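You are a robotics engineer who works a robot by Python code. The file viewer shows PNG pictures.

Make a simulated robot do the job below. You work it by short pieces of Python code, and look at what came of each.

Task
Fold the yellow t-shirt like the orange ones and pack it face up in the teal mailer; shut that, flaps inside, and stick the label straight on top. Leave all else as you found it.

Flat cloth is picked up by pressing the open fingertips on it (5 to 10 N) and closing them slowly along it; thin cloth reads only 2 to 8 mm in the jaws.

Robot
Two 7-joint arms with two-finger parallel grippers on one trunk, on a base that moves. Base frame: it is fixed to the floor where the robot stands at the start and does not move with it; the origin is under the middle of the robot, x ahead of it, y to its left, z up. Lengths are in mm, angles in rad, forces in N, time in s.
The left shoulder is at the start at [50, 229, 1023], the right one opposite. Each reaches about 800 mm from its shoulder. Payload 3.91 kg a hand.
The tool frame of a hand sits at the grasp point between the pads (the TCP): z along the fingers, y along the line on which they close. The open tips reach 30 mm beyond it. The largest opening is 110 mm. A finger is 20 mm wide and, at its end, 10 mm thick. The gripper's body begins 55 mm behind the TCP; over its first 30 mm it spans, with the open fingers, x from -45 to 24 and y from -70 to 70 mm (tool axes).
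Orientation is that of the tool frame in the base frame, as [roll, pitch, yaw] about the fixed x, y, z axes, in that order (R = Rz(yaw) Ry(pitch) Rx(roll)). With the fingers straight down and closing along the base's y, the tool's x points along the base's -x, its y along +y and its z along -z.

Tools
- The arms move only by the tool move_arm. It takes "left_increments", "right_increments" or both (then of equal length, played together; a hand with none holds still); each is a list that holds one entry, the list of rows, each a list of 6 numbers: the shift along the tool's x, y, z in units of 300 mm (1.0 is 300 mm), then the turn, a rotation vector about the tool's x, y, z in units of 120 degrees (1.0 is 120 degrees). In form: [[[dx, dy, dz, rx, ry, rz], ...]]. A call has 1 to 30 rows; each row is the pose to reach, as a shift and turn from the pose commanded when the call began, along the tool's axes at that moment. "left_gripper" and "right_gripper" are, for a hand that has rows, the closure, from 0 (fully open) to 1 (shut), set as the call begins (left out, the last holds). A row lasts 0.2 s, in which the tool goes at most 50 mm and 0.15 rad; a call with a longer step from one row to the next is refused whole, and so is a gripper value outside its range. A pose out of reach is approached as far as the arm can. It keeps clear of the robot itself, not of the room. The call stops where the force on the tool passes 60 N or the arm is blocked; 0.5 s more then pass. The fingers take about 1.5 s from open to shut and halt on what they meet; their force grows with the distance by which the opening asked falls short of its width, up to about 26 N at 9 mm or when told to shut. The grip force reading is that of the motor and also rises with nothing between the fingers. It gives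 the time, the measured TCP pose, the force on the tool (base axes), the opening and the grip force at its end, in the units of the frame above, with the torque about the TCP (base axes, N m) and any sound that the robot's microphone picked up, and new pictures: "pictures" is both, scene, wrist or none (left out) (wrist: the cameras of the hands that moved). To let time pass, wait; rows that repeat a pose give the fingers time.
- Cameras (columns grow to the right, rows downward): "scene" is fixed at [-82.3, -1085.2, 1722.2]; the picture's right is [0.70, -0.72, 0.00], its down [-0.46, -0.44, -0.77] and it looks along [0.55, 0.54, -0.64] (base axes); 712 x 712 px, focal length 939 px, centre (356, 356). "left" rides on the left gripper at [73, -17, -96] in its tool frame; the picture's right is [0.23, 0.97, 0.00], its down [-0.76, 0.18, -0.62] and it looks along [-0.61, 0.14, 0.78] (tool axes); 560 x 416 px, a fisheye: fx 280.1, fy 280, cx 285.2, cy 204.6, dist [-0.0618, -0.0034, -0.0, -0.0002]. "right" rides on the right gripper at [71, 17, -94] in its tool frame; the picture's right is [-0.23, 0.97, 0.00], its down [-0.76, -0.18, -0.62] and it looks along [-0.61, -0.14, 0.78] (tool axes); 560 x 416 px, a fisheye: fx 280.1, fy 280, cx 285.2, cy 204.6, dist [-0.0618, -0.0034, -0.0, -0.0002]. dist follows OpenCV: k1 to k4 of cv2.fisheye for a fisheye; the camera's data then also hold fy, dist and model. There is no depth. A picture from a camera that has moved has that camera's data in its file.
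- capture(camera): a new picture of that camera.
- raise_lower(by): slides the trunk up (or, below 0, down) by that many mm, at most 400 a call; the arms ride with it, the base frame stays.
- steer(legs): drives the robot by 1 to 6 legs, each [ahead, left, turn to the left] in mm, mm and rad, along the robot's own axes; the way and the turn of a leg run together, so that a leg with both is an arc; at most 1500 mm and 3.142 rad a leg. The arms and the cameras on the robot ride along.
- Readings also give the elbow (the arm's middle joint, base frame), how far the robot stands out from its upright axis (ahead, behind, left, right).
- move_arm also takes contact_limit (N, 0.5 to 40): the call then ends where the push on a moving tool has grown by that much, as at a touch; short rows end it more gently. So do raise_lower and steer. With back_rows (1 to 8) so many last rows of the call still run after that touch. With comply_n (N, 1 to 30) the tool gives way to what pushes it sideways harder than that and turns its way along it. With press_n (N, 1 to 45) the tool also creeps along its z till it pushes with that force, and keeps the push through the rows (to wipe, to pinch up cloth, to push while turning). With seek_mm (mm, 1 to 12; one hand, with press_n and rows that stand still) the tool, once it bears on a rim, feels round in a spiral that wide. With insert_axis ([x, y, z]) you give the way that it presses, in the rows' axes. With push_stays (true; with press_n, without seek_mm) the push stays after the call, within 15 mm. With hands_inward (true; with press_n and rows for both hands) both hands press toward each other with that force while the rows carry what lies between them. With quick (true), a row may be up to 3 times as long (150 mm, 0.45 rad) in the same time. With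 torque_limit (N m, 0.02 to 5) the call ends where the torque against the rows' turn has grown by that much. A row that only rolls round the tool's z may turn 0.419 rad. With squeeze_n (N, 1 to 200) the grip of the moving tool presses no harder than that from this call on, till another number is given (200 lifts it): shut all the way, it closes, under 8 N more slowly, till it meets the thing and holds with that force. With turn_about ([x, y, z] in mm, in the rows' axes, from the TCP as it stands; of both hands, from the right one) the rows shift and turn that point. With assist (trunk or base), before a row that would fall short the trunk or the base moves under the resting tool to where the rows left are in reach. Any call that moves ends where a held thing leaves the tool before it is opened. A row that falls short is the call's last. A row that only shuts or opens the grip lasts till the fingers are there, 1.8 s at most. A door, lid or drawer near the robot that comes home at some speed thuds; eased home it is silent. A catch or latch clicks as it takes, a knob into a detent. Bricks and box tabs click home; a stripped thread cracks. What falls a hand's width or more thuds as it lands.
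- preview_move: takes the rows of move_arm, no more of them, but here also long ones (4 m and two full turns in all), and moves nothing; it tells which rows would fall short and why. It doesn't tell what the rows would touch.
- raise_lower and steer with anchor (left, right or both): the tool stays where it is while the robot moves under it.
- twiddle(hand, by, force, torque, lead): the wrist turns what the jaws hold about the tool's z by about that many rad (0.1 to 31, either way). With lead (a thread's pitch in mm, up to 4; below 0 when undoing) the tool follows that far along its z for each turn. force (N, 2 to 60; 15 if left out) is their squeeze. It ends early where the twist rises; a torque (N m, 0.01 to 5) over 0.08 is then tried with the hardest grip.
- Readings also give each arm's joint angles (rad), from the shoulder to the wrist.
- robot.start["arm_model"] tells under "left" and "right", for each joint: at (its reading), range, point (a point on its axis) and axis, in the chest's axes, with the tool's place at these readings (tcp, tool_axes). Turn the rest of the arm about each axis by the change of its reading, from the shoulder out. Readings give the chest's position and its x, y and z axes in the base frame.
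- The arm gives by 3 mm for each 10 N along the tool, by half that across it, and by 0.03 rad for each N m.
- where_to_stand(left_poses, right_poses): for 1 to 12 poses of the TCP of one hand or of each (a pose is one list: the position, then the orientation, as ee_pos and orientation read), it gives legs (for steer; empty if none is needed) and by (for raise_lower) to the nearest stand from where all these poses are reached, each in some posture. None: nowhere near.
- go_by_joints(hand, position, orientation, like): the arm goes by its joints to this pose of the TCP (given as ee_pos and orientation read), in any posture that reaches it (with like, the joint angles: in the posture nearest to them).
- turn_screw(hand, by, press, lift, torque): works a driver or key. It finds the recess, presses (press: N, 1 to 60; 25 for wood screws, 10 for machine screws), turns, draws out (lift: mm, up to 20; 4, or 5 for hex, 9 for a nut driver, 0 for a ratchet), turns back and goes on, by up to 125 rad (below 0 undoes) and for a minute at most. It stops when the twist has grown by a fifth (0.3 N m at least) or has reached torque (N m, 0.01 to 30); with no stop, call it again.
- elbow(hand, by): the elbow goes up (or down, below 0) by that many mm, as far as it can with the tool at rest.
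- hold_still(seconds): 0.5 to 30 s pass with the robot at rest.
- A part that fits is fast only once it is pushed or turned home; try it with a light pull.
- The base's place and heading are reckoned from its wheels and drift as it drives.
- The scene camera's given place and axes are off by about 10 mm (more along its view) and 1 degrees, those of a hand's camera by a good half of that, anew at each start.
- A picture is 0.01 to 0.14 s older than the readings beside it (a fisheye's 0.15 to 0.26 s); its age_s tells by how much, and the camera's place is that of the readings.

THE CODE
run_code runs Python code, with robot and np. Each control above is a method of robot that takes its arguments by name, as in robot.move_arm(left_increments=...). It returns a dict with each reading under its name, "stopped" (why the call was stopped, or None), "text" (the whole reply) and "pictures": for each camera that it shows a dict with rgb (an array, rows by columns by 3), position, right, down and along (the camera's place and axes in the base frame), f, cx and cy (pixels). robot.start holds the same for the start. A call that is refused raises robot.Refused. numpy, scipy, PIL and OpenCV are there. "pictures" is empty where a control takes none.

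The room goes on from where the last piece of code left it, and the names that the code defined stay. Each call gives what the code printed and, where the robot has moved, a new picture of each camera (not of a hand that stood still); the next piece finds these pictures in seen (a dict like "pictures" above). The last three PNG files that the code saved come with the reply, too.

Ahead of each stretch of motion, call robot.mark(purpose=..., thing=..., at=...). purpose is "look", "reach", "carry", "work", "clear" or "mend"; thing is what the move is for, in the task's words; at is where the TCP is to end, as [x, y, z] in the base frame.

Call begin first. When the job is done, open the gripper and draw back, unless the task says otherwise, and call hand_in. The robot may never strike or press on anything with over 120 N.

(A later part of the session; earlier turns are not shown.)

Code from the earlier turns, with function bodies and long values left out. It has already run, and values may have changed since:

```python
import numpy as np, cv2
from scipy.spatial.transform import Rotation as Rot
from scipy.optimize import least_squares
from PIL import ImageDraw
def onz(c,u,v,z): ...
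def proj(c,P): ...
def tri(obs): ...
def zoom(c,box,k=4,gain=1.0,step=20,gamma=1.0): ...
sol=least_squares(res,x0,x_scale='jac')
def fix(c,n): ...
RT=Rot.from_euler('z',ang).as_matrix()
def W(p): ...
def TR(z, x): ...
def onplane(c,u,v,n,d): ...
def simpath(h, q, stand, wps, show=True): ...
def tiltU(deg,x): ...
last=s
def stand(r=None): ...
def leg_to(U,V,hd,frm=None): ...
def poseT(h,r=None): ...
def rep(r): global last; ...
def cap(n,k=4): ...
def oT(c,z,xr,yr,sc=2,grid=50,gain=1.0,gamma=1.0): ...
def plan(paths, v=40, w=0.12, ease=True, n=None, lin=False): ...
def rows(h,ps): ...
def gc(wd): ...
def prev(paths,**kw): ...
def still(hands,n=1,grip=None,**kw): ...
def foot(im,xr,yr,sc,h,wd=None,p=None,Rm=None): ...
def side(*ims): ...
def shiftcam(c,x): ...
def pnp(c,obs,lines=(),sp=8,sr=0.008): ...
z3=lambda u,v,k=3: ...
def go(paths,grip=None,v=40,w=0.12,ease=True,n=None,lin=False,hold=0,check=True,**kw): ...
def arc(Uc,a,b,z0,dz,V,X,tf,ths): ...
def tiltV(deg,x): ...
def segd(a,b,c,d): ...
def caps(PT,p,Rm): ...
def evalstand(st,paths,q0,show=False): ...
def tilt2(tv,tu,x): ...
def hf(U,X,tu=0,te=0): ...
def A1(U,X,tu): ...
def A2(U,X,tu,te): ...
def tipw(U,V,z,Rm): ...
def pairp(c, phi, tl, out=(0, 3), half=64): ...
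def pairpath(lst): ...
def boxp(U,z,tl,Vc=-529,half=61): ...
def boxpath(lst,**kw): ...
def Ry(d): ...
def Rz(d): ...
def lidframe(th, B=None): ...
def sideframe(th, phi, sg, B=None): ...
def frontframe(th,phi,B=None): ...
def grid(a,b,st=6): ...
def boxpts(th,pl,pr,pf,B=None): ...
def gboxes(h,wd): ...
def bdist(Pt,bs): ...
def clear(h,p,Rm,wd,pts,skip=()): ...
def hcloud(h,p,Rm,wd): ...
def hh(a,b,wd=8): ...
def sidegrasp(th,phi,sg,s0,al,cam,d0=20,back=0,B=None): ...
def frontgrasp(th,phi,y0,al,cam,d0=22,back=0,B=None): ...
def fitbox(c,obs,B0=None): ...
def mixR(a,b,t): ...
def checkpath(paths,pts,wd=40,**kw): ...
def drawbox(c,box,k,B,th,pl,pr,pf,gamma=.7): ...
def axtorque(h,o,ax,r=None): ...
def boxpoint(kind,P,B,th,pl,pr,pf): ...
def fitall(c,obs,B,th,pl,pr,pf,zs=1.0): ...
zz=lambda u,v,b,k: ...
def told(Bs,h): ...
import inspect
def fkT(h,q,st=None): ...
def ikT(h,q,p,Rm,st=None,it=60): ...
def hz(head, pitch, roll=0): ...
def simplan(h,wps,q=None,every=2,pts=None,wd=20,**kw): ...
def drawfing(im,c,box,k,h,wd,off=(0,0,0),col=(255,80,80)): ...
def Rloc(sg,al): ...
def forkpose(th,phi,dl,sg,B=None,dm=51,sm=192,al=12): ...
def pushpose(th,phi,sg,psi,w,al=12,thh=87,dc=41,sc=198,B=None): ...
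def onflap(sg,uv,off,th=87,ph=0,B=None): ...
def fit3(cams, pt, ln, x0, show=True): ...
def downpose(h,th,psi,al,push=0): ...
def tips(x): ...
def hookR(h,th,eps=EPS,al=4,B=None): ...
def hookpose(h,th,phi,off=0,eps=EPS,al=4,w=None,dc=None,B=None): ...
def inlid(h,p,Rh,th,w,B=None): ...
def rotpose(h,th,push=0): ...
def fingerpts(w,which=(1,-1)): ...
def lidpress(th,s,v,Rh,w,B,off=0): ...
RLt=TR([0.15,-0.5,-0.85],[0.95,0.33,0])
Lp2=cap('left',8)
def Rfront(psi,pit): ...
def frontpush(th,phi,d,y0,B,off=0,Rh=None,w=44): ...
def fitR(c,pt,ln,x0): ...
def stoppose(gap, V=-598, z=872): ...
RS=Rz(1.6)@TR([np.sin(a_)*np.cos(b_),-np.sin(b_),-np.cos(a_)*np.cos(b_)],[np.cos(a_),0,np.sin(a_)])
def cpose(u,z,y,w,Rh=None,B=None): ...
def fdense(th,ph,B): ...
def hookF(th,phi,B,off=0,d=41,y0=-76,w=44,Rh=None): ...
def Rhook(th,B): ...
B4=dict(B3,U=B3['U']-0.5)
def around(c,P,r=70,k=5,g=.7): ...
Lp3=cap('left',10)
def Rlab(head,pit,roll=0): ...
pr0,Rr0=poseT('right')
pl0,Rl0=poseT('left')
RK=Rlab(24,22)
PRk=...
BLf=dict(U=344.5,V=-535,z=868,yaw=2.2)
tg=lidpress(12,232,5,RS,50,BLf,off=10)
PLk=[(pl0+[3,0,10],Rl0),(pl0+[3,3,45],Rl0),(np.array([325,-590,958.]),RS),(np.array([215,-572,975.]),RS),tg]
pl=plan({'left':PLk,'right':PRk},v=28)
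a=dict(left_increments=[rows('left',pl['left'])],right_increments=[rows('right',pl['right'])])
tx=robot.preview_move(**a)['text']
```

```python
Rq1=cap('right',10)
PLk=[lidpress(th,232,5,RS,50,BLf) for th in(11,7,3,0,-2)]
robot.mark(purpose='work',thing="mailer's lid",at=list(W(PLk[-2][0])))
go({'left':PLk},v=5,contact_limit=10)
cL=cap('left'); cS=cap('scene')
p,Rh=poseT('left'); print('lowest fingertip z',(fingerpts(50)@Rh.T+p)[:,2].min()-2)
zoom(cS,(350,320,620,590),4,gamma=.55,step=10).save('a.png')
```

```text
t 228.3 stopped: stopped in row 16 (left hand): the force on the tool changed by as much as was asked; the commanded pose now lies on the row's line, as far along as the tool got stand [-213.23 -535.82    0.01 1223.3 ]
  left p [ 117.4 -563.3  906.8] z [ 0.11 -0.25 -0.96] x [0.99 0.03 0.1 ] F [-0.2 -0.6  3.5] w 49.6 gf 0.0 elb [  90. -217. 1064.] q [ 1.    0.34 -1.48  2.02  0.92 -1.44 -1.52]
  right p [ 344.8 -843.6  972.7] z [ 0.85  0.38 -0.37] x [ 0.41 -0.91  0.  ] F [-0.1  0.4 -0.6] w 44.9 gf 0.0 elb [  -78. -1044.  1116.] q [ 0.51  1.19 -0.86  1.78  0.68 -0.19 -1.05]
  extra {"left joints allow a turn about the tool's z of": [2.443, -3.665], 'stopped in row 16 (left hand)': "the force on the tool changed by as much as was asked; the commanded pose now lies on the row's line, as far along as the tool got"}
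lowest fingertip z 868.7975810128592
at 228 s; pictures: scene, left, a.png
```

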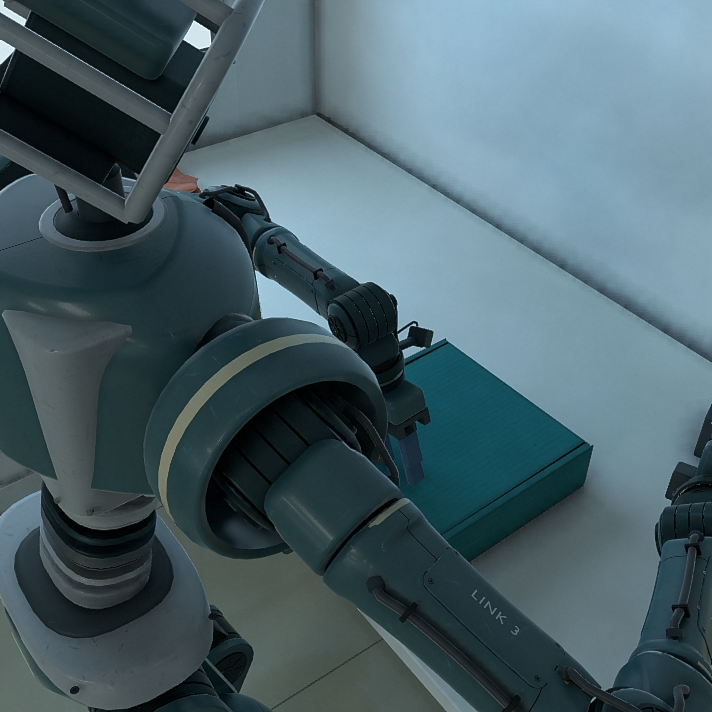

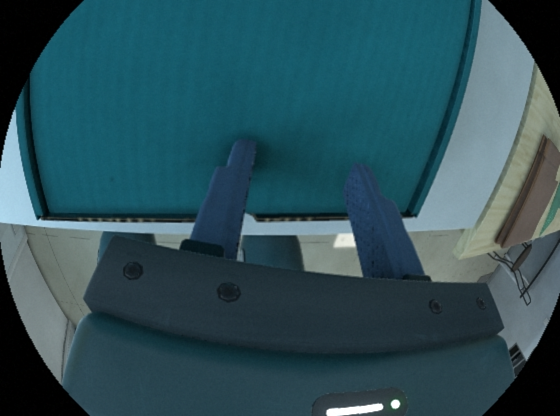

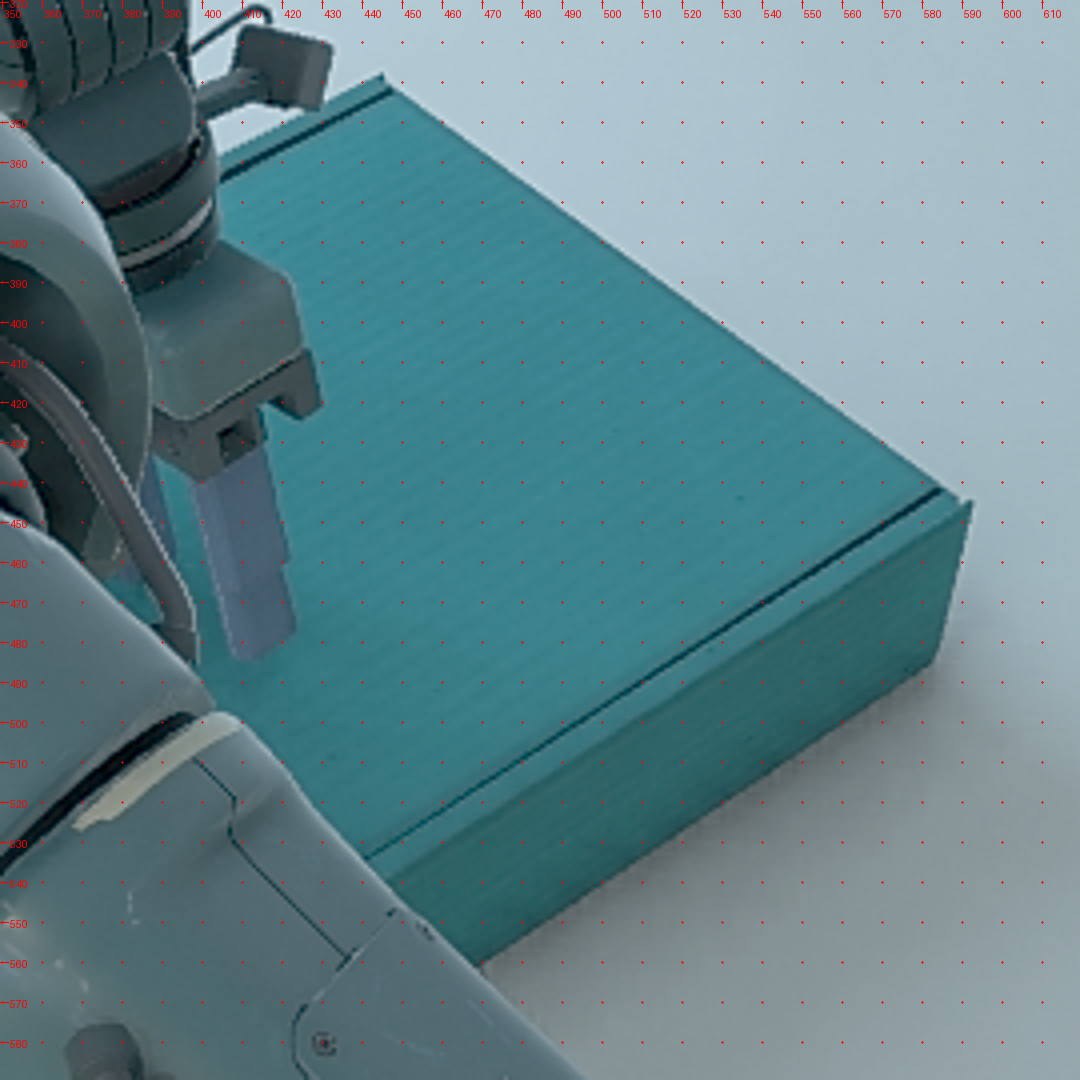

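```python
Lc1=cap('left',8); ZLID_L=868.8
zoom(Rq1,(255,10,375,130),10,gamma=.6,step=10).save('a.png'); print(np.round(Rq1['position']))
```

```text
[ 287. -961.  995.]
at 228 s; pictures: a.png
```

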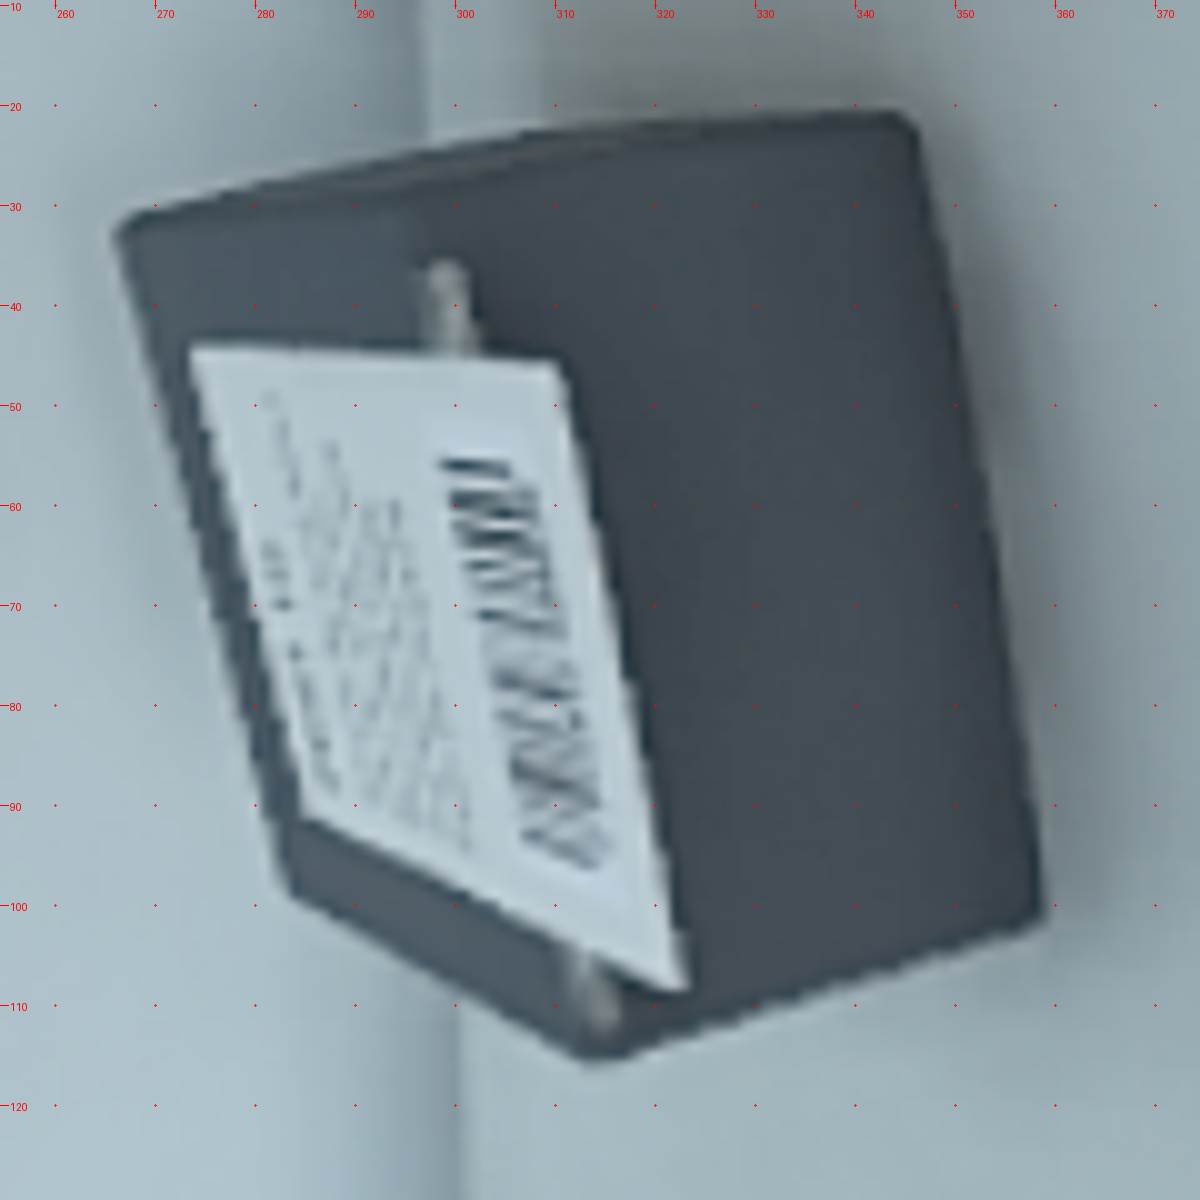

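```python
def shifted(c,d): return dict(c,position=np.array(c['position'])+d)
dLR=np.array([-2,8,2.5])
print('FL',tri([(Rq1,323.3,108.7),(shifted(Lp2,dLR),470.3,48.7),(shifted(Lp3,dLR),527.5,57.3)]))
print('FR',tri([(Rq1,310.5,45.7),(shifted(Lp2,dLR),486.3,61)]))
pb=[onz(Rq1,359.5,101.5,799),onz(Rq1,346,21,799)]; print('printer foot',np.round(pb),np.linalg.norm(pb[0]-pb[1]))
for z in(870,875,880,885):
    C=np.array([onz(Rq1,u,v,z) for u,v in((323.3,108.7),(310.5,45.7),(273.3,43.7),(284.5,90.5))])
    e=[C[(i+1)%4]-C[i] for i in range(4)]
    print(z,np.round(C[:,:2]).tolist(),[round(np.linalg.norm(a),1) for a in e],[round(np.degrees(np.arctan2(a[1],a[0])),1) for a in e],'top FL',np.round(onz(Rq1,313,116,z)),np.round(onz(Rq1,297,27,z)))
```

```text
FL (array([ 491.897, -746.07 ,  870.551]), [array([-1.5, -0. ]), array([-1.8,  0.8]), array([ 0.5, -1.5])])
FR (array([ 523.288, -816.   ,  870.455]), [array([-2.9, -0.2]), array([-1.8, -0.2])])
printer foot [[ 512. -717.  799.]
 [ 556. -823.  799.]] 115.1484786298478
870 [[490.0, -748.0], [518.0, -818.0], [627.0, -771.0], [602.0, -697.0]] [np.float64(76.1), np.float64(119.5), np.float64(78.2), np.float64(123.8)] [np.float64(-68.2), np.float64(23.4), np.float64(108.7), np.float64(-155.7)] top FL [ 514. -716.  870.] [ 547. -830.  870.]
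875 [[481.0, -756.0], [509.0, -824.0], [614.0, -778.0], [590.0, -707.0]] [np.float64(73.0), np.float64(114.7), np.float64(75.1), np.float64(118.9)] [np.float64(-68.2), np.float64(23.4), np.float64(108.7), np.float64(-155.7)] top FL [ 505. -725.  875.] [ 537. -835.  875.]
880 [[473.0, -765.0], [499.0, -830.0], [600.0, -786.0], [577.0, -718.0]] [np.float64(70.0), np.float64(110.0), np.float64(71.9), np.float64(113.9)] [np.float64(-68.2), np.float64(23.4), np.float64(108.7), np.float64(-155.7)] top FL [ 495. -735.  880.] [ 527. -841.  880.]
885 [[465.0, -773.0], [490.0, -835.0], [587.0, -794.0], [565.0, -728.0]] [np.float64(66.9), np.float64(105.2), np.float64(68.8), np.float64(109.0)] [np.float64(-68.2), np.float64(23.4), np.float64(108.7), np.float64(-155.7)] top FL [ 486. -745.  885.] [ 516. -846.  885.]
at 228 s; pictures: none, as the robot has not moved
```

```python
p,Rh=poseT('right'); c=Rq1
for uv in((119,324),(133,279),(461,229),(484,275)):
    P=onplane(c,*uv,Rh[:,0],Rh[:,0]@p+24); print(uv,np.round((P-p)@Rh,1))
for uv in((106,385),(506,350)):
    P=onplane(c,*uv,Rh[:,0],Rh[:,0]@p+24); print(uv,np.round((P-p)@Rh,1))
LM=np.array([504,-783,871.]); HD=23.0; hd=np.array([np.cos(np.radians(HD)),np.sin(np.radians(HD)),0])
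RG=Rlab(HD,5)
def grasp(ov,dz=0): return (LM+hd*ov+[0,0,dz]-30*RG[:,2],RG)
PG=[grasp(-70,30),grasp(-30,2),grasp(21,2)]
simpath('right',last['right_joint angles'],stand(),PG); prev({'right':PG})
# placing
pt=[('s','box',[1,139,0],(445,338)),('s','box',[1,-139,0],(592.5,444.5)),('s','box',[1,-139,-72],(583,485))]
ln=[('s','box',[0,-139,-72],[-260,-139,-72],[(470,560.5),(530,521)]),('s','box',[0,-130,1],[-260,-130,1],[(441,534),(584,442)]),('s','box',[0,130,1],[-260,130,1],[(405,364),(447,342)])]
x=fit3(dict(s=cS),pt,ln,[342,-541,2,0,90,90,90])
BP=dict(U=x[0]+1,V=x[1]+15,z=870.5,yaw=x[2])
RP=Rlab(BP['yaw'],8); tip=boxpoint('box',[-187,0,16],BP,0,0,0,0); place=(tip-30*RP[:,2],RP); print(np.round(place[0]))
def pose6(p,Rh): return list(W(p))+list(Rot.from_matrix(RT@Rh).as_euler('xyz'))
lp=lidpress(0,110,0,RLt,50,BLf)
print(robot.where_to_stand(right_poses=[pose6(*place),pose6(place[0]-40*RP[:,2],RP)],left_poses=[pose6(*lp)])['text'])
```

```text
(119, 324) [ 24.  -53.1 -72.7]
(133, 279) [ 24.  -53.9 -53.5]
(461, 229) [ 24.   54.8 -53.3]
(484, 275) [ 24.   54.9 -70.7]
(106, 385) [ 24.  -51.8 -95.9]
(506, 350) [ 24.   53.4 -93.4]
r [ 412. -822.  904.] err 0.0 q [ 0.48  0.75 -0.79  1.25  0.48  0.24 -1.15] elb [ -37. -965. 1021.] wr [ 238. -896.  920.]
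r [ 449. -806.  876.] err 0.1 q [ 0.63  0.61 -0.91  0.96  0.44  0.35 -1.1 ] elb [   6. -928. 1018.] wr [ 275. -880.  892.]
r [ 496. -786.  876.] err 0.2 q [ 0.82  0.44 -1.05  0.62  0.39  0.45 -0.99] elb [  57. -878. 1033.] wr [ 322. -860.  892.]
rows 7
every row is in reach
U,V,yaw,th,pl,pr,pf [ 343.  -538.4    2.     0.    90.    90.    90. ] offL [3.5 8.  1. ] offR [ 0.  10.   2.5] [ 63. 228. 112.]
[ 0.3  1.3 -0.4  0.3  0.1 -1.3 -0.3 -1.1  0.3  0.2  0.5  0.9]
[ 127. -531.  891.]
legs: [[-75.0, 0.0, 0.0]]
by: 0.0
at 228 s; pictures: scene
```

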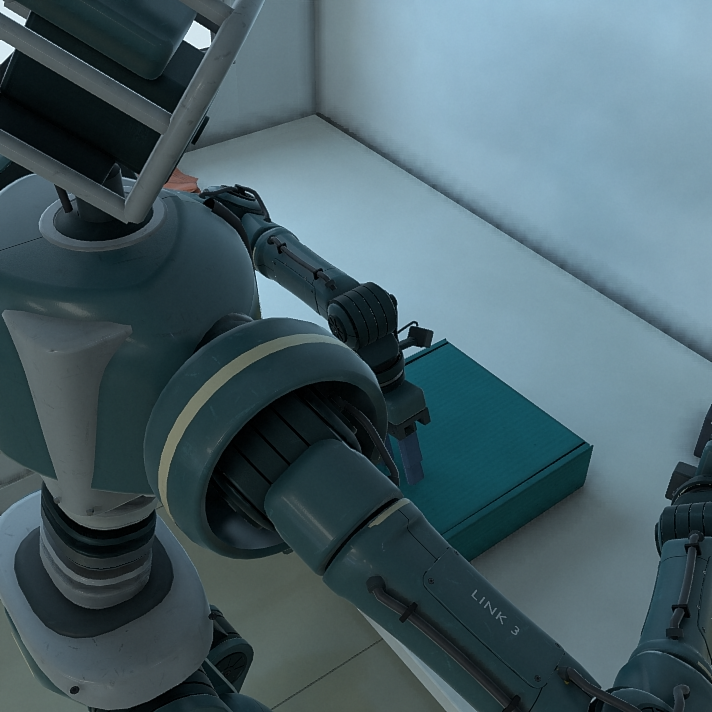

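```python
RG=Rlab(HD,3)
RLp=Rz(2)@TR([np.sin(np.radians(14)),0,-np.cos(np.radians(14))],[1,0,0])
pl0,Rl0=poseT('left')
PG=[(np.array([385,-833,925.]),mixR(RK,RG,.55)),grasp(-55,6),grasp(-26,1)]
PLk=[(pl0+[4,2,35],Rl0),(np.array([215,-525,978.]),mixR(Rl0,RLp,.6)),(np.array([320,-485,985.]),RLp)]
simpath('left',last['left_joint angles'],stand(),PLk)
robot.mark(purpose='reach',thing="label",at=list(W(PG[-1][0])))
go({'left':PLk,'right':PG},v=24,grip={'right':26})
cL=cap('left'); cR=cap('right',8); cS=cap('scene')
zoom(cR,(190,0,400,230),5,gamma=.6,step=10).save('a.png')
```

```text
l [ 121. -561.  942.] err 0.0 q [ 1.06  0.35 -1.43  2.05  1.   -1.5  -1.52] elb [  95. -217. 1080.] wr [ 101. -514. 1125.]
l [ 215. -525.  978.] err 0.1 q [ 1.22  0.35 -1.38  1.83  1.1  -1.59 -1.71] elb [ 115. -216. 1126.] wr [ 179. -507. 1164.]
l [ 320. -485.  985.] err 0.1 q [ 1.31  0.32 -1.38  1.48  1.09 -1.55 -2.  ] elb [ 126. -226. 1151.] wr [ 274. -486. 1169.]
t 231.8 stopped: None stand [-213.23 -535.82    0.01 1223.3 ]
  left p [ 319.9 -485.7  983.8] z [ 0.24  0.   -0.97] x [0.97 0.03 0.24] F [ 0.1  0.  -0.1] w 49.8 gf 0.2 elb [ 129. -223. 1148.] q [ 1.31  0.32 -1.38  1.49  1.09 -1.55 -1.99]
  right p [ 452.8 -804.4  874.3] z [ 0.92  0.39 -0.05] x [ 0.39 -0.92 -0.  ] F [-0.3  0.  -0.7] w 26.0 gf 0.0 elb [  10. -920. 1013.] q [ 0.62  0.59 -0.88  0.93  0.4   0.4  -1.09]
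  extra {"left joints allow a turn about the tool's z of": [1.047, -5.76], "right joints allow a turn about the tool's z of": [4.363, -2.618]}
Traceback (most recent call last):
  File "code140", line 10, in <module>
    cL=cap('left'); cR=cap('right',8); cS=cap('scene')
  File "code11", line 5, in cap
    return camT(avgcap(n,k))
                ~~~~~~^^^^^
  File "code6", line 22, in avgcap
    return fix(c,n)
  File "code5", line 61, in fix
    def fix(c,n): return adj(c,C[n])
                               ~^^^
IndexError: only integers, slices (`:`), ellipsis (`...`), numpy.newaxis (`None`) and integer or boolean arrays are valid indices
at 232 s; pictures: scene, right, left
```

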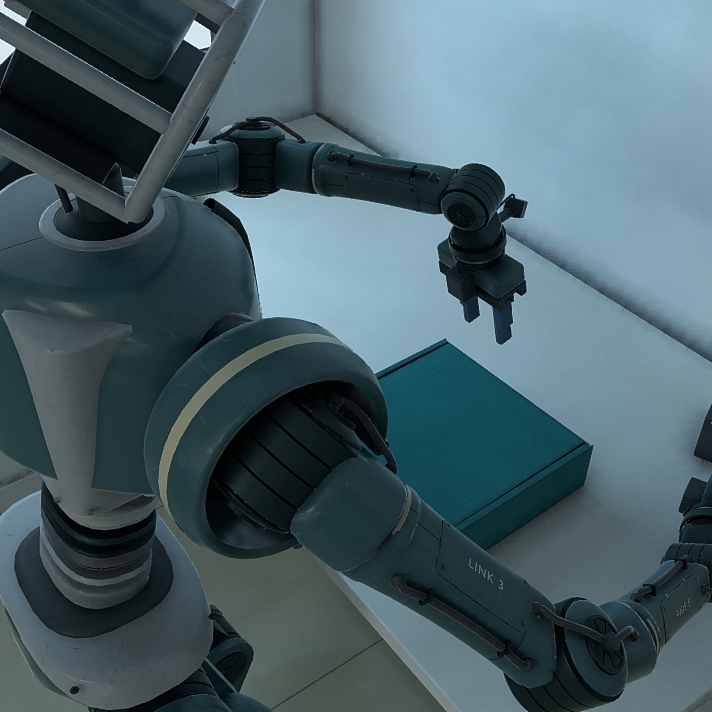

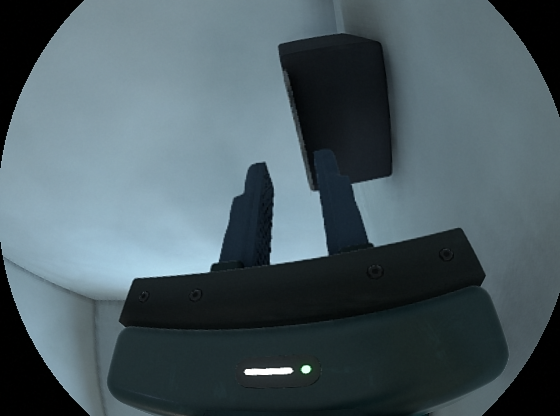

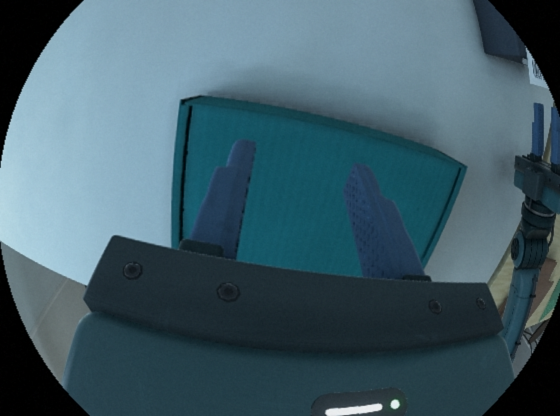

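```python
import linecache,re
try:
    ls=inspect.findsource(fix)[0]; print(''.join(ls)[-4500:])
except Exception as e: print('ERR',e)
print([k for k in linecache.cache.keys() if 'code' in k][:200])
```

```text
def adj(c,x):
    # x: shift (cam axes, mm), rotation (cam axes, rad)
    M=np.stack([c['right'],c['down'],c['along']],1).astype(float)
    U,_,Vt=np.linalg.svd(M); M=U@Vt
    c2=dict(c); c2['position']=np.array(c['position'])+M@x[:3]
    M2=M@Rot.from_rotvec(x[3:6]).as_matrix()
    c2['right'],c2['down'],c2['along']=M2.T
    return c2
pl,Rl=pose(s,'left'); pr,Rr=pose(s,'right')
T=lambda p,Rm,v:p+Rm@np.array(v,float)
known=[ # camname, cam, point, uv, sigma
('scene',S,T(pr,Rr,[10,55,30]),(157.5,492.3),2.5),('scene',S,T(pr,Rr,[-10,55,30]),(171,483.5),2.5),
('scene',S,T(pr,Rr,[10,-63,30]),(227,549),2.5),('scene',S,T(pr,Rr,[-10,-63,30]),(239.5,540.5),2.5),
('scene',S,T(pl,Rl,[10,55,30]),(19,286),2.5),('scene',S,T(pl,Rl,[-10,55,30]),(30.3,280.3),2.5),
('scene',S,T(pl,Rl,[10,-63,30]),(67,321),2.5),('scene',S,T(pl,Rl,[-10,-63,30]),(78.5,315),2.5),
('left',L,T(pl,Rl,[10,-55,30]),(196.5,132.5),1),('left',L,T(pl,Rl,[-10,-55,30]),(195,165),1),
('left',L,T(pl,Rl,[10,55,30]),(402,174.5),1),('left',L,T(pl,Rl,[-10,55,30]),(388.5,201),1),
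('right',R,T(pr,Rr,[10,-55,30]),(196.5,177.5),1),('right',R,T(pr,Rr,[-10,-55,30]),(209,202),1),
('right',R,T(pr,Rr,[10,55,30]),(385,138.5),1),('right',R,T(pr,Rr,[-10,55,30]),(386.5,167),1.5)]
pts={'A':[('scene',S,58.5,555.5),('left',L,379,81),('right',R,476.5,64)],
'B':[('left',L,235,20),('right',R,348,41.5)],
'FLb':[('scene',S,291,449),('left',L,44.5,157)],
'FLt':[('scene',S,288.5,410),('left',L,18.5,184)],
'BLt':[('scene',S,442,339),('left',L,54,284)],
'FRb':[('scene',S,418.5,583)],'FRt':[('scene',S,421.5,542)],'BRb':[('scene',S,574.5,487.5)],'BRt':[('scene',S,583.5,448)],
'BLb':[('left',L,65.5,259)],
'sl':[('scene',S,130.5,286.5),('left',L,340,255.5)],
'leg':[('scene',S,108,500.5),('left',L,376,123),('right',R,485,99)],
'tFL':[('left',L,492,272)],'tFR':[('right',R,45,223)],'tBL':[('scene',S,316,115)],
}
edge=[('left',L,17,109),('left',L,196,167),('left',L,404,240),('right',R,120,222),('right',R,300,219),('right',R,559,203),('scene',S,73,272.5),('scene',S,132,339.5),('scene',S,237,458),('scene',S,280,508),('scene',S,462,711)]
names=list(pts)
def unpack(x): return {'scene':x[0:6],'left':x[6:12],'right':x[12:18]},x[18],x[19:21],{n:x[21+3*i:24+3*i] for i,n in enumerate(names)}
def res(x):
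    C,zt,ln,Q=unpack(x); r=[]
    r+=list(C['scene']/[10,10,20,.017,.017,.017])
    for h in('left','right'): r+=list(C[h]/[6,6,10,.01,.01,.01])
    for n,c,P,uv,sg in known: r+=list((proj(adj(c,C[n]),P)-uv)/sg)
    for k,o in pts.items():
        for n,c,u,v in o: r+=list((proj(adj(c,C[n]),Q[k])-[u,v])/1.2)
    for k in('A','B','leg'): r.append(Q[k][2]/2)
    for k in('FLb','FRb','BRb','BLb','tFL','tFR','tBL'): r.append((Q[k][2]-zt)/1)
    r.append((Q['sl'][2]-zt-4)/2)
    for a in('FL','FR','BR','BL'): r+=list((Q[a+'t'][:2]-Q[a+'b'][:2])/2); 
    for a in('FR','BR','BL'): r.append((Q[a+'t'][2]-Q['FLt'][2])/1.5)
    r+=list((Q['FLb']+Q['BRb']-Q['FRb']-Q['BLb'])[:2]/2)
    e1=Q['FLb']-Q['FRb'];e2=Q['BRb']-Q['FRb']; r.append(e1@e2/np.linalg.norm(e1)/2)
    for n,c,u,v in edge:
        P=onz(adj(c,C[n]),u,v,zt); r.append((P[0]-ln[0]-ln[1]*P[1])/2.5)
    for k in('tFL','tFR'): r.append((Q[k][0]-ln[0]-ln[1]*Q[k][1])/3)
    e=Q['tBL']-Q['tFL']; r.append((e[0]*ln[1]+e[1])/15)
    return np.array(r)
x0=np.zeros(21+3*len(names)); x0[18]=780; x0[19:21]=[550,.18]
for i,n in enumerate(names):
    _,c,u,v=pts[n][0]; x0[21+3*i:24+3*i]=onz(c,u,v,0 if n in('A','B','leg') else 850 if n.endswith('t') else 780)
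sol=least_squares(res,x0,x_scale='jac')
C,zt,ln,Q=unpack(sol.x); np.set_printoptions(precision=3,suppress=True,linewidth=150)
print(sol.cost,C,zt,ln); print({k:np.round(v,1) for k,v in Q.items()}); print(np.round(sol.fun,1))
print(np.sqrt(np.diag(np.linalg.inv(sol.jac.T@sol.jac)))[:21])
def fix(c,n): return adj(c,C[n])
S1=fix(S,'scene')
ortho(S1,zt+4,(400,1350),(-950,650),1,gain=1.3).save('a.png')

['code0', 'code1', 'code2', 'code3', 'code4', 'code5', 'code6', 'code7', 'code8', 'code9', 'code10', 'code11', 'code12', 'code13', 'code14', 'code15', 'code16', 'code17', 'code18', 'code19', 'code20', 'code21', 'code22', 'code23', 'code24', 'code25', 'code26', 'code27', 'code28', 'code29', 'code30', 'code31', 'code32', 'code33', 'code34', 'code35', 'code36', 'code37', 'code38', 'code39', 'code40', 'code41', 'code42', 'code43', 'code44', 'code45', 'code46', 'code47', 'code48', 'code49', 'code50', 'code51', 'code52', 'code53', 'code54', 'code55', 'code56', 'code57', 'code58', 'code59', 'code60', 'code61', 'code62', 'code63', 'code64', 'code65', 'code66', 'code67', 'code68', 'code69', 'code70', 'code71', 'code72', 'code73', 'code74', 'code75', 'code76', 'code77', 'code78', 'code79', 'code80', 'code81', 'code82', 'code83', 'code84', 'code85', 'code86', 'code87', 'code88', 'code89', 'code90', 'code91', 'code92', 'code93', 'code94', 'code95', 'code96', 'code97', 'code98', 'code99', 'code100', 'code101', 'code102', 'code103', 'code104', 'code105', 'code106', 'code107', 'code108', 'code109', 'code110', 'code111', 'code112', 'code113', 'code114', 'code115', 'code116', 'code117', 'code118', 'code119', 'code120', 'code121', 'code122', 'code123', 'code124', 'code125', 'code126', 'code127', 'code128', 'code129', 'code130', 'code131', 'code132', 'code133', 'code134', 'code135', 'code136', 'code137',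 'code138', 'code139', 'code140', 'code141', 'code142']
at 232 s; pictures: none, as the robot has not moved
```

```python
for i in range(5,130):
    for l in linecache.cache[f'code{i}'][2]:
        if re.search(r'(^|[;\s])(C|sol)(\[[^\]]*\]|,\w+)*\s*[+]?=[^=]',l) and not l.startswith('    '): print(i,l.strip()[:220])
C={'scene':sol.x[0:6].copy(),'left':sol.x[6:12].copy(),'right':sol.x[12:18].copy()}; print(C)
cL=cap('left'); cR=cap('right',8); cS=cap('scene')
def rel(c,p,Rh): return np.round((c['position']-p)@Rh,2),np.round(np.array([c['right'],c['along']])@Rh,4).tolist()
print(rel(Lc1,pl0,Rl0)); print(rel(cL,*poseT('left')))
print(rel(Rq1,p,Rh)); print(rel(cR,*poseT('right')))
```

```text
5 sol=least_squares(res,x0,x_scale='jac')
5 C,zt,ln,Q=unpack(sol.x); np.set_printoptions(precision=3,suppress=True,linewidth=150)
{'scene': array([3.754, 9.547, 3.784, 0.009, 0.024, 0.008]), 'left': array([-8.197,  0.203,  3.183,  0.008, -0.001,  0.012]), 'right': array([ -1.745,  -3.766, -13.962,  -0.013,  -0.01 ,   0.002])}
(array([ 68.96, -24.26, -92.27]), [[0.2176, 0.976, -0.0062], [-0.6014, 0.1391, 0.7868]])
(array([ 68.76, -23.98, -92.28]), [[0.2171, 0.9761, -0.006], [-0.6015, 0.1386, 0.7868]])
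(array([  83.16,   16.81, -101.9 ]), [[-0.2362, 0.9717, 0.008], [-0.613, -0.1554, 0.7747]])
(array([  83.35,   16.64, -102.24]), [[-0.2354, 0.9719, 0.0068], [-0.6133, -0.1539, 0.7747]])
at 232 s; pictures: none, as the robot has not moved
```

```python
Rq2=cR
im=zoom(cR,(230,20,400,210),6,gamma=.45,step=10); d=ImageDraw.Draw(im)
Lq=np.array([[490,-748,871],[518,-818,871],[627,-771,871],[602,-697,871],[490,-748,871.]])
dense=np.vstack([np.linspace(a,b,10) for a,b in zip(Lq[:-1],Lq[1:])]); uv=(proj(cR,dense)-[229.5,19.5])*6; d.line([tuple(a) for a in uv],fill=(255,255,0))
drawfing(im,cR,(230,20,400,210),6,'right',26).save('a.png')
zoom(cL,(480,20,560,180),7,gamma=.6,step=10).save('b.png'); print(np.round(cR['position']))
```

```text
[ 391. -922.  863.]
at 232 s; pictures: a.png, b.png
```

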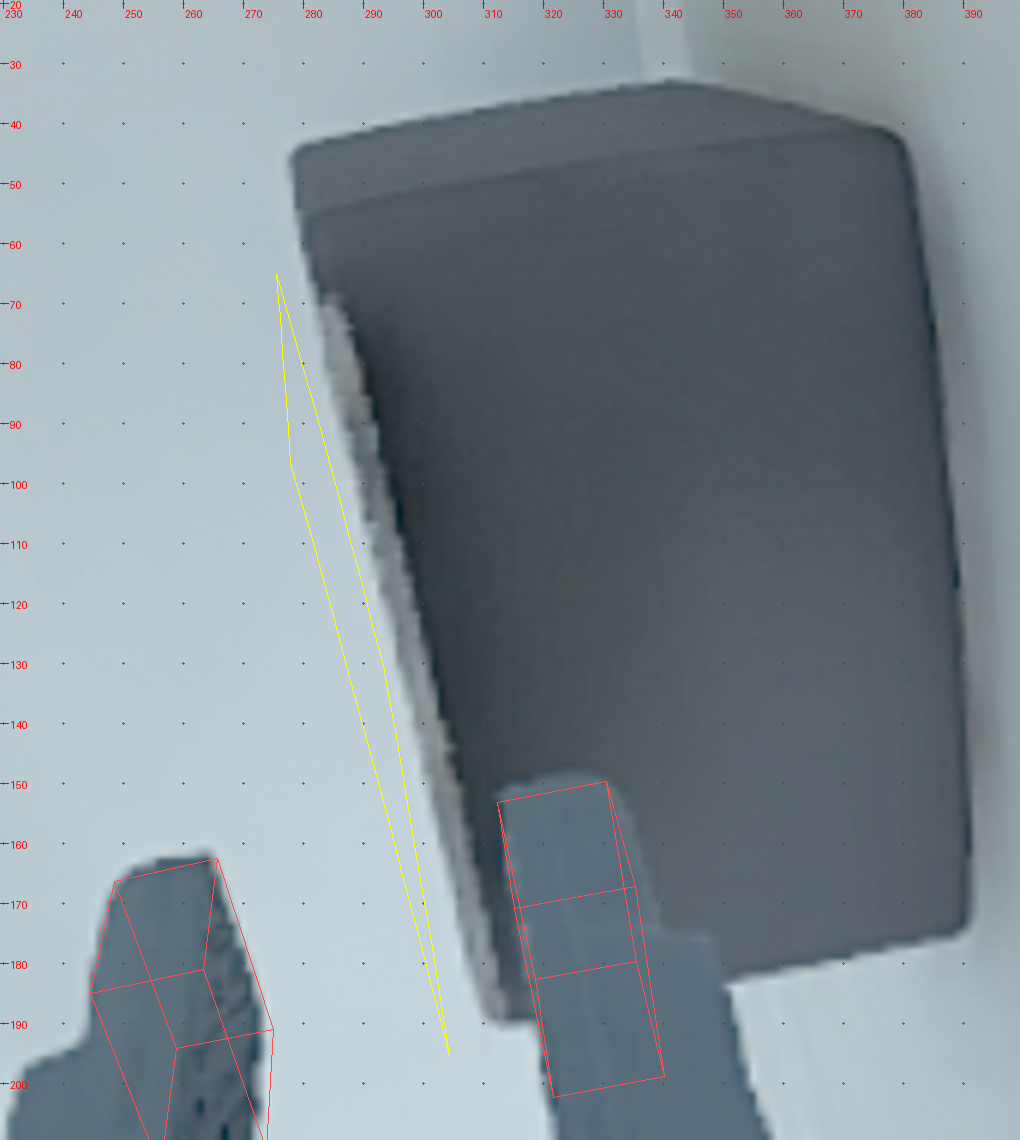

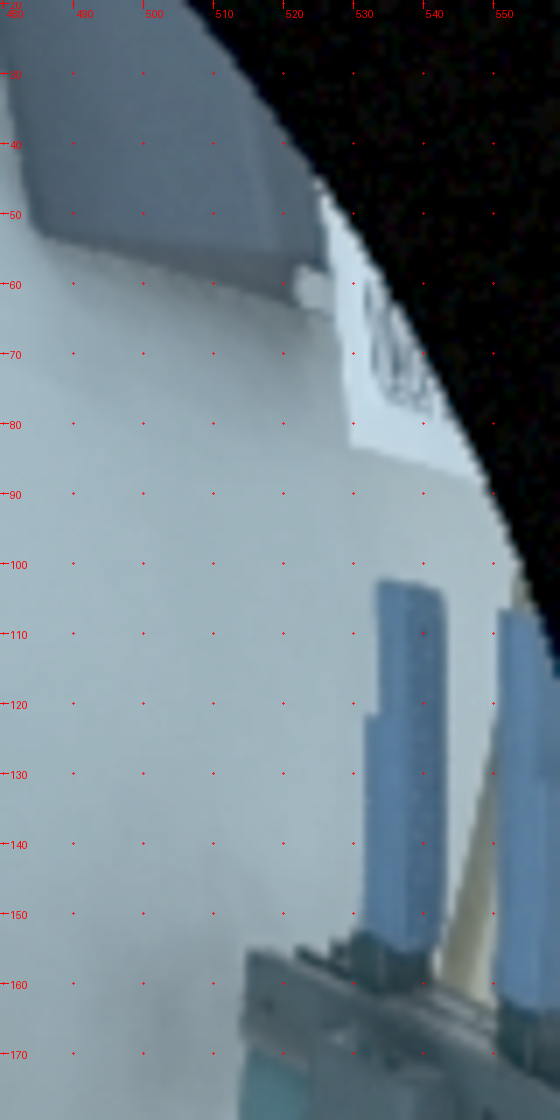

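```python
pr0,Rr0=poseT('right')
# lower fingertip corners (left side = -x): outer-lower, pad-left, pad-right ; upper fingertip pad-left
for nm,tp,uv in(('low outer left',[-10,23,30],(533.3,102.3)),('low pad left',[-10,13,30],(537.7,103)),('low pad right',[10,13,30],(543,104.3)),('up pad left',[-10,-13,30],(550.7,106.3))):
    P=pr0+Rr0@tp; print(nm,np.round(P,1),np.round(proj(cL,P),1),uv)
def res_(d):
    r=[]
    for tp,uv in(([-10,23,30],(533.3,102.3)),([-10,13,30],(537.7,103)),([10,13,30],(543,104.3)),([-10,-13,30],(550.7,106.3))): r+=list(proj(shifted(cL,d),pr0+Rr0@tp)-uv)
    return r+list((d-[0,6,2])/5)
dd=least_squares(res_,[0,0,0.]).x; print(dd); cLs=shifted(cL,dd)
for z in(863,866,869):
    A,Bq=onz(cLs,529.5,83.5,z),onz(cLs,548,87.5,z); print(z,np.round(A,1),np.round((A-pr0)@Rr0,1),np.round((Bq-pr0)@Rr0,1),'bar',np.round((onz(cLs,522.5,63,z-3)-pr0)@Rr0,1),'Rq1 FL,FR',[np.round((onz(Rq1,u,v,z)-pr0)@Rr0,1) for u,v in((323.3,108.7),(310.5,45.7))])
print('FL tri',tri([(cLs,529.5,83.5),(Rq1,323.3,108.7)]))
print('foot L',tri([(Rq2,391,174),(Rq1,359.5,101.5)]),'foot R',tri([(Rq2,380.5,42),(Rq1,346,21)]),'top L',tri([(Rq2,311,190),(Rq1,314,116)]),'top R',tri([(Rq2,280,56),(Rq1,297,27)]))
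```

```text
low outer left [ 475.3 -783.8  849.8] [527.9 102.9] (533.3, 102.3)
low pad left [ 475.8 -783.6  859.8] [532.6 103.9] (537.7, 103)
low pad right [ 483.7 -802.   859.7] [538.6 104.8] (543, 104.3)
up pad left [ 477.1 -783.2  885.7] [545.1 106.9] (550.7, 106.3)
[-5.986  7.98  -4.603]
863 [ 488.8 -749.2  863. ] [-36.6   8.5  55.3] [26.5  8.3 56.8] bar [-45.7  10.2  81.4] Rq1 FL,FR [array([-44.1,   7.7,  71.7]), array([36.2,  7.6, 69.8])]
866 [ 487.  -745.1  866. ] [-41.    5.6  55.1] [21.3  5.3 56.6] bar [-49.9   7.2  80.9] Rq1 FL,FR [array([-41.4,   5. ,  65.1]), array([37.1,  4.9, 63.2])]
869 [ 485.2 -741.1  869. ] [-45.4   2.6  54.9] [16.   2.3 56.4] bar [-54.1   4.3  80.3] Rq1 FL,FR [array([-38.6,   2.4,  58.5]), array([38.1,  2.2, 56.6])]
FL tri (array([ 488.852, -746.016,  867.582]), [array([ 1.2, -0.7]), array([2.1, 0.8])])
foot L (array([ 516.06 , -709.63 ,  792.865]), [array([-1.4, -1.3]), array([1.1, 0.7])]) foot R (array([ 572.08 , -813.002,  786.042]), [array([-0.8, -1.5]), array([0.5, 0.8])]) top L (array([ 515.501, -711.731,  866.659]), [array([-0.7, -0.8]), array([0.6, 0.5])]) top R (array([ 558.21 , -823.193,  864.242]), [array([-0.8, -1.7]), array([0.5, 1. ])])
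at 232 s; pictures: none, as the robot has not moved
```

```python
g=(pr0+Rr0@[-1.5,4.5,45],Rr0)
robot.mark(purpose='reach',thing="label",at=list(W(g[0])))
go({'right':[(pr0+Rr0@[-1,4,18],Rr0),g]},v=12)
Rq3=cap('right',6); Lq3=cap('left',6)
side(zoom(Rq3,(230,20,400,260),4,gamma=.45,step=10),zoom(Lq3,(480,20,560,180),6,gamma=.6,step=10)).save('a.png')
```

```text
t 233.4 stopped: None stand [-213.23 -535.82    0.01 1223.4 ]
  left p [ 319.7 -485.8  983.8] z [ 0.24  0.   -0.97] x [0.97 0.03 0.24] F [0.1 0.  0. ] w 49.8 gf 0.0 elb [ 129. -224. 1148.] q [ 1.31  0.32 -1.38  1.49  1.09 -1.55 -1.99]
  right p [ 493.3 -786.3  867.6] z [ 0.92  0.39 -0.05] x [ 0.39 -0.92 -0.  ] F [-0.3  0.3 -0.5] w 26.0 gf 0.0 elb [  57. -871. 1024.] q [ 0.78  0.42 -0.97  0.59  0.34  0.51 -1.  ]
  extra {"right joints allow a turn about the tool's z of": [4.189, -2.269]}
at 233 s; pictures: scene, right, a.png
```

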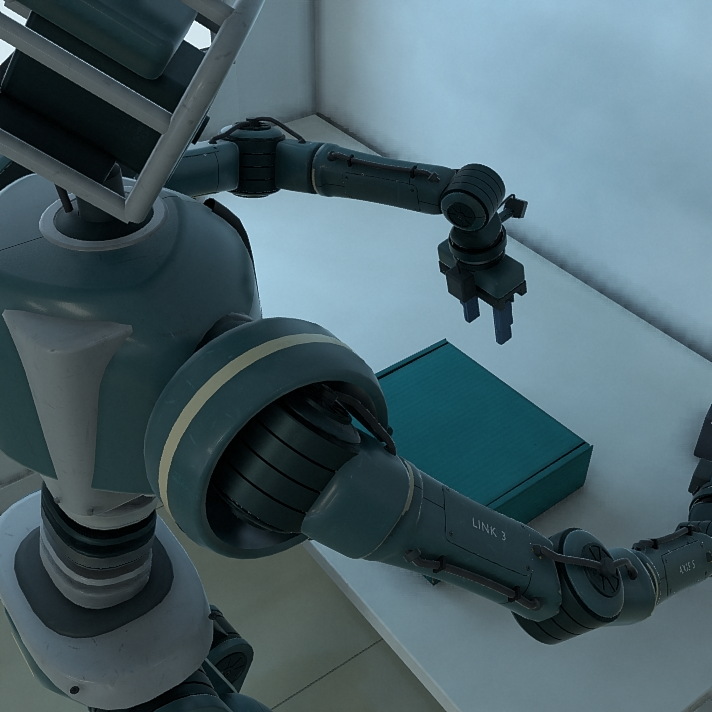

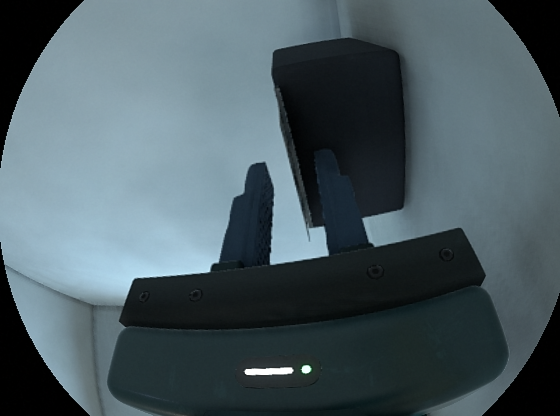

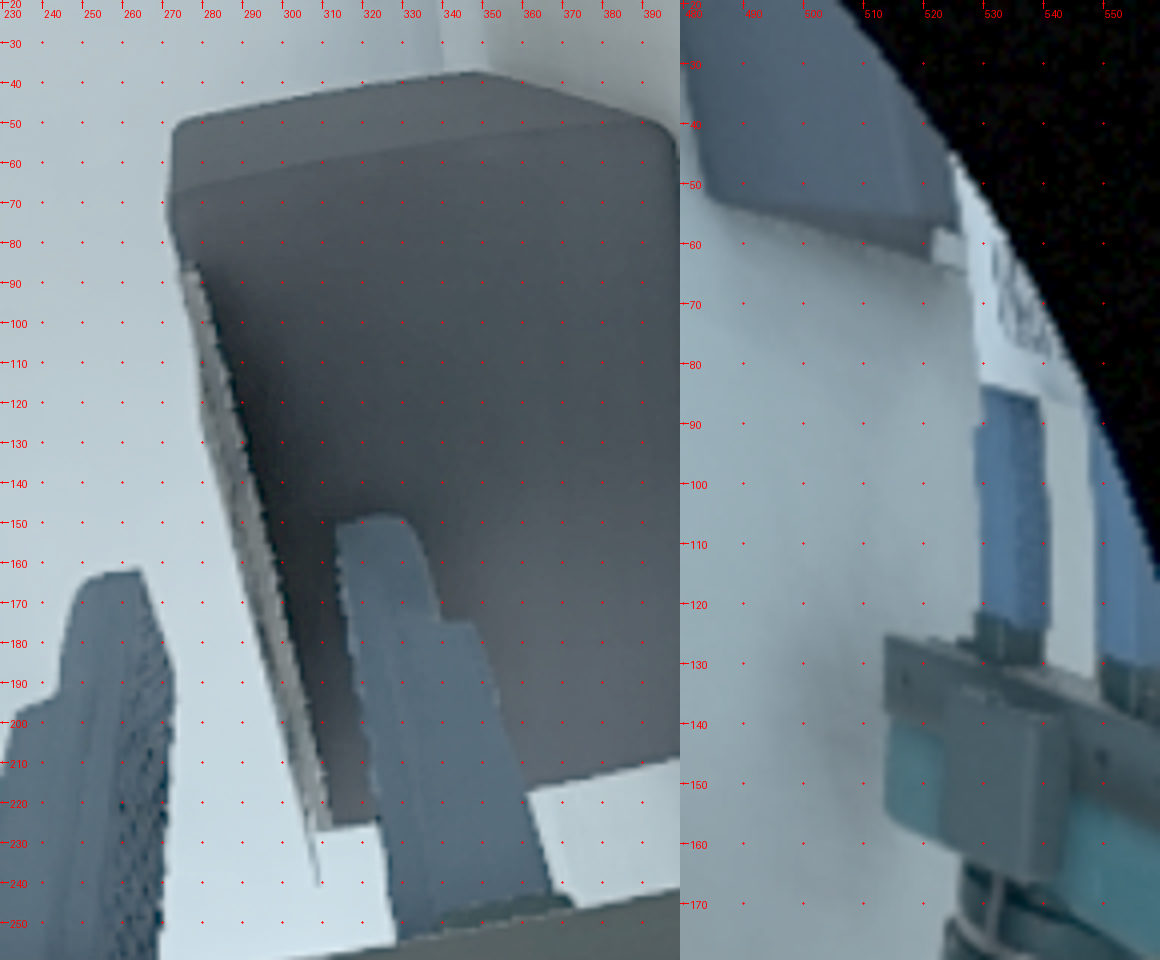

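```python
robot.mark(purpose='reach',thing="label",at=list(W(g[0])))
still(['right'],1,grip={'right':0})
pr0,Rr0=poseT('right')
up1=(pr0-hd*12+[0,0,26],Rr0)
robot.mark(purpose='carry',thing="label",at=list(W(up1[0])))
go({'right':[(pr0-hd*2+[0,0,10],Rr0),up1]},v=5,contact_limit=6)
cR=cap('right',6); cL=cap('left',6)
side(zoom(cR,(200,20,420,260),4,gamma=.45,step=10),zoom(cL,(480,20,560,180),6,gamma=.6,step=10)).save('a.png')
```

```text
t 234.4 stopped: None stand [-213.23 -535.82    0.01 1223.4 ]
  left p [ 319.8 -485.7  983.8] z [ 0.24  0.   -0.97] x [0.97 0.03 0.24] F [ 0.2 -0.3 -0.1] w 49.8 gf 0.1 elb [ 129. -224. 1148.] q [ 1.31  0.32 -1.38  1.49  1.09 -1.55 -1.99]
  right p [ 493.4 -786.1  867.8] z [ 0.92  0.39 -0.05] x [ 0.39 -0.92 -0.  ] F [-0.5  0.3 -0.4] w 0.0 gf 25.7 elb [  57. -871. 1024.] q [ 0.78  0.42 -0.97  0.59  0.34  0.51 -1.01]
  extra {'left_mean force': [0.0, -0.12, -0.13], 'right_mean force': [-0.33, 0.26, -0.46], "right joints allow a turn about the tool's z of": [4.189, -2.269]}
t 236.4 stopped: None stand [-213.23 -535.82    0.01 1223.3 ]
  left p [ 319.8 -485.8  983.8] z [ 0.24  0.   -0.97] x [0.97 0.03 0.24] F [ 0.1 -0.1 -0.1] w 49.8 gf 0.1 elb [ 129. -224. 1148.] q [ 1.31  0.32 -1.38  1.49  1.09 -1.55 -1.99]
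  right p [ 482.  -790.5  893.2] z [ 0.92  0.39 -0.05] x [ 0.39 -0.92 -0.  ] F [-0.   0.2 -1. ] w 0.0 gf 26.1 elb [  35. -904. 1022.] q [ 0.71  0.53 -0.91  0.85  0.37  0.37 -1.04]
  extra {"right joints allow a turn about the tool's z of": [4.363, -2.618]}
at 236 s; pictures: scene, right, a.png
```

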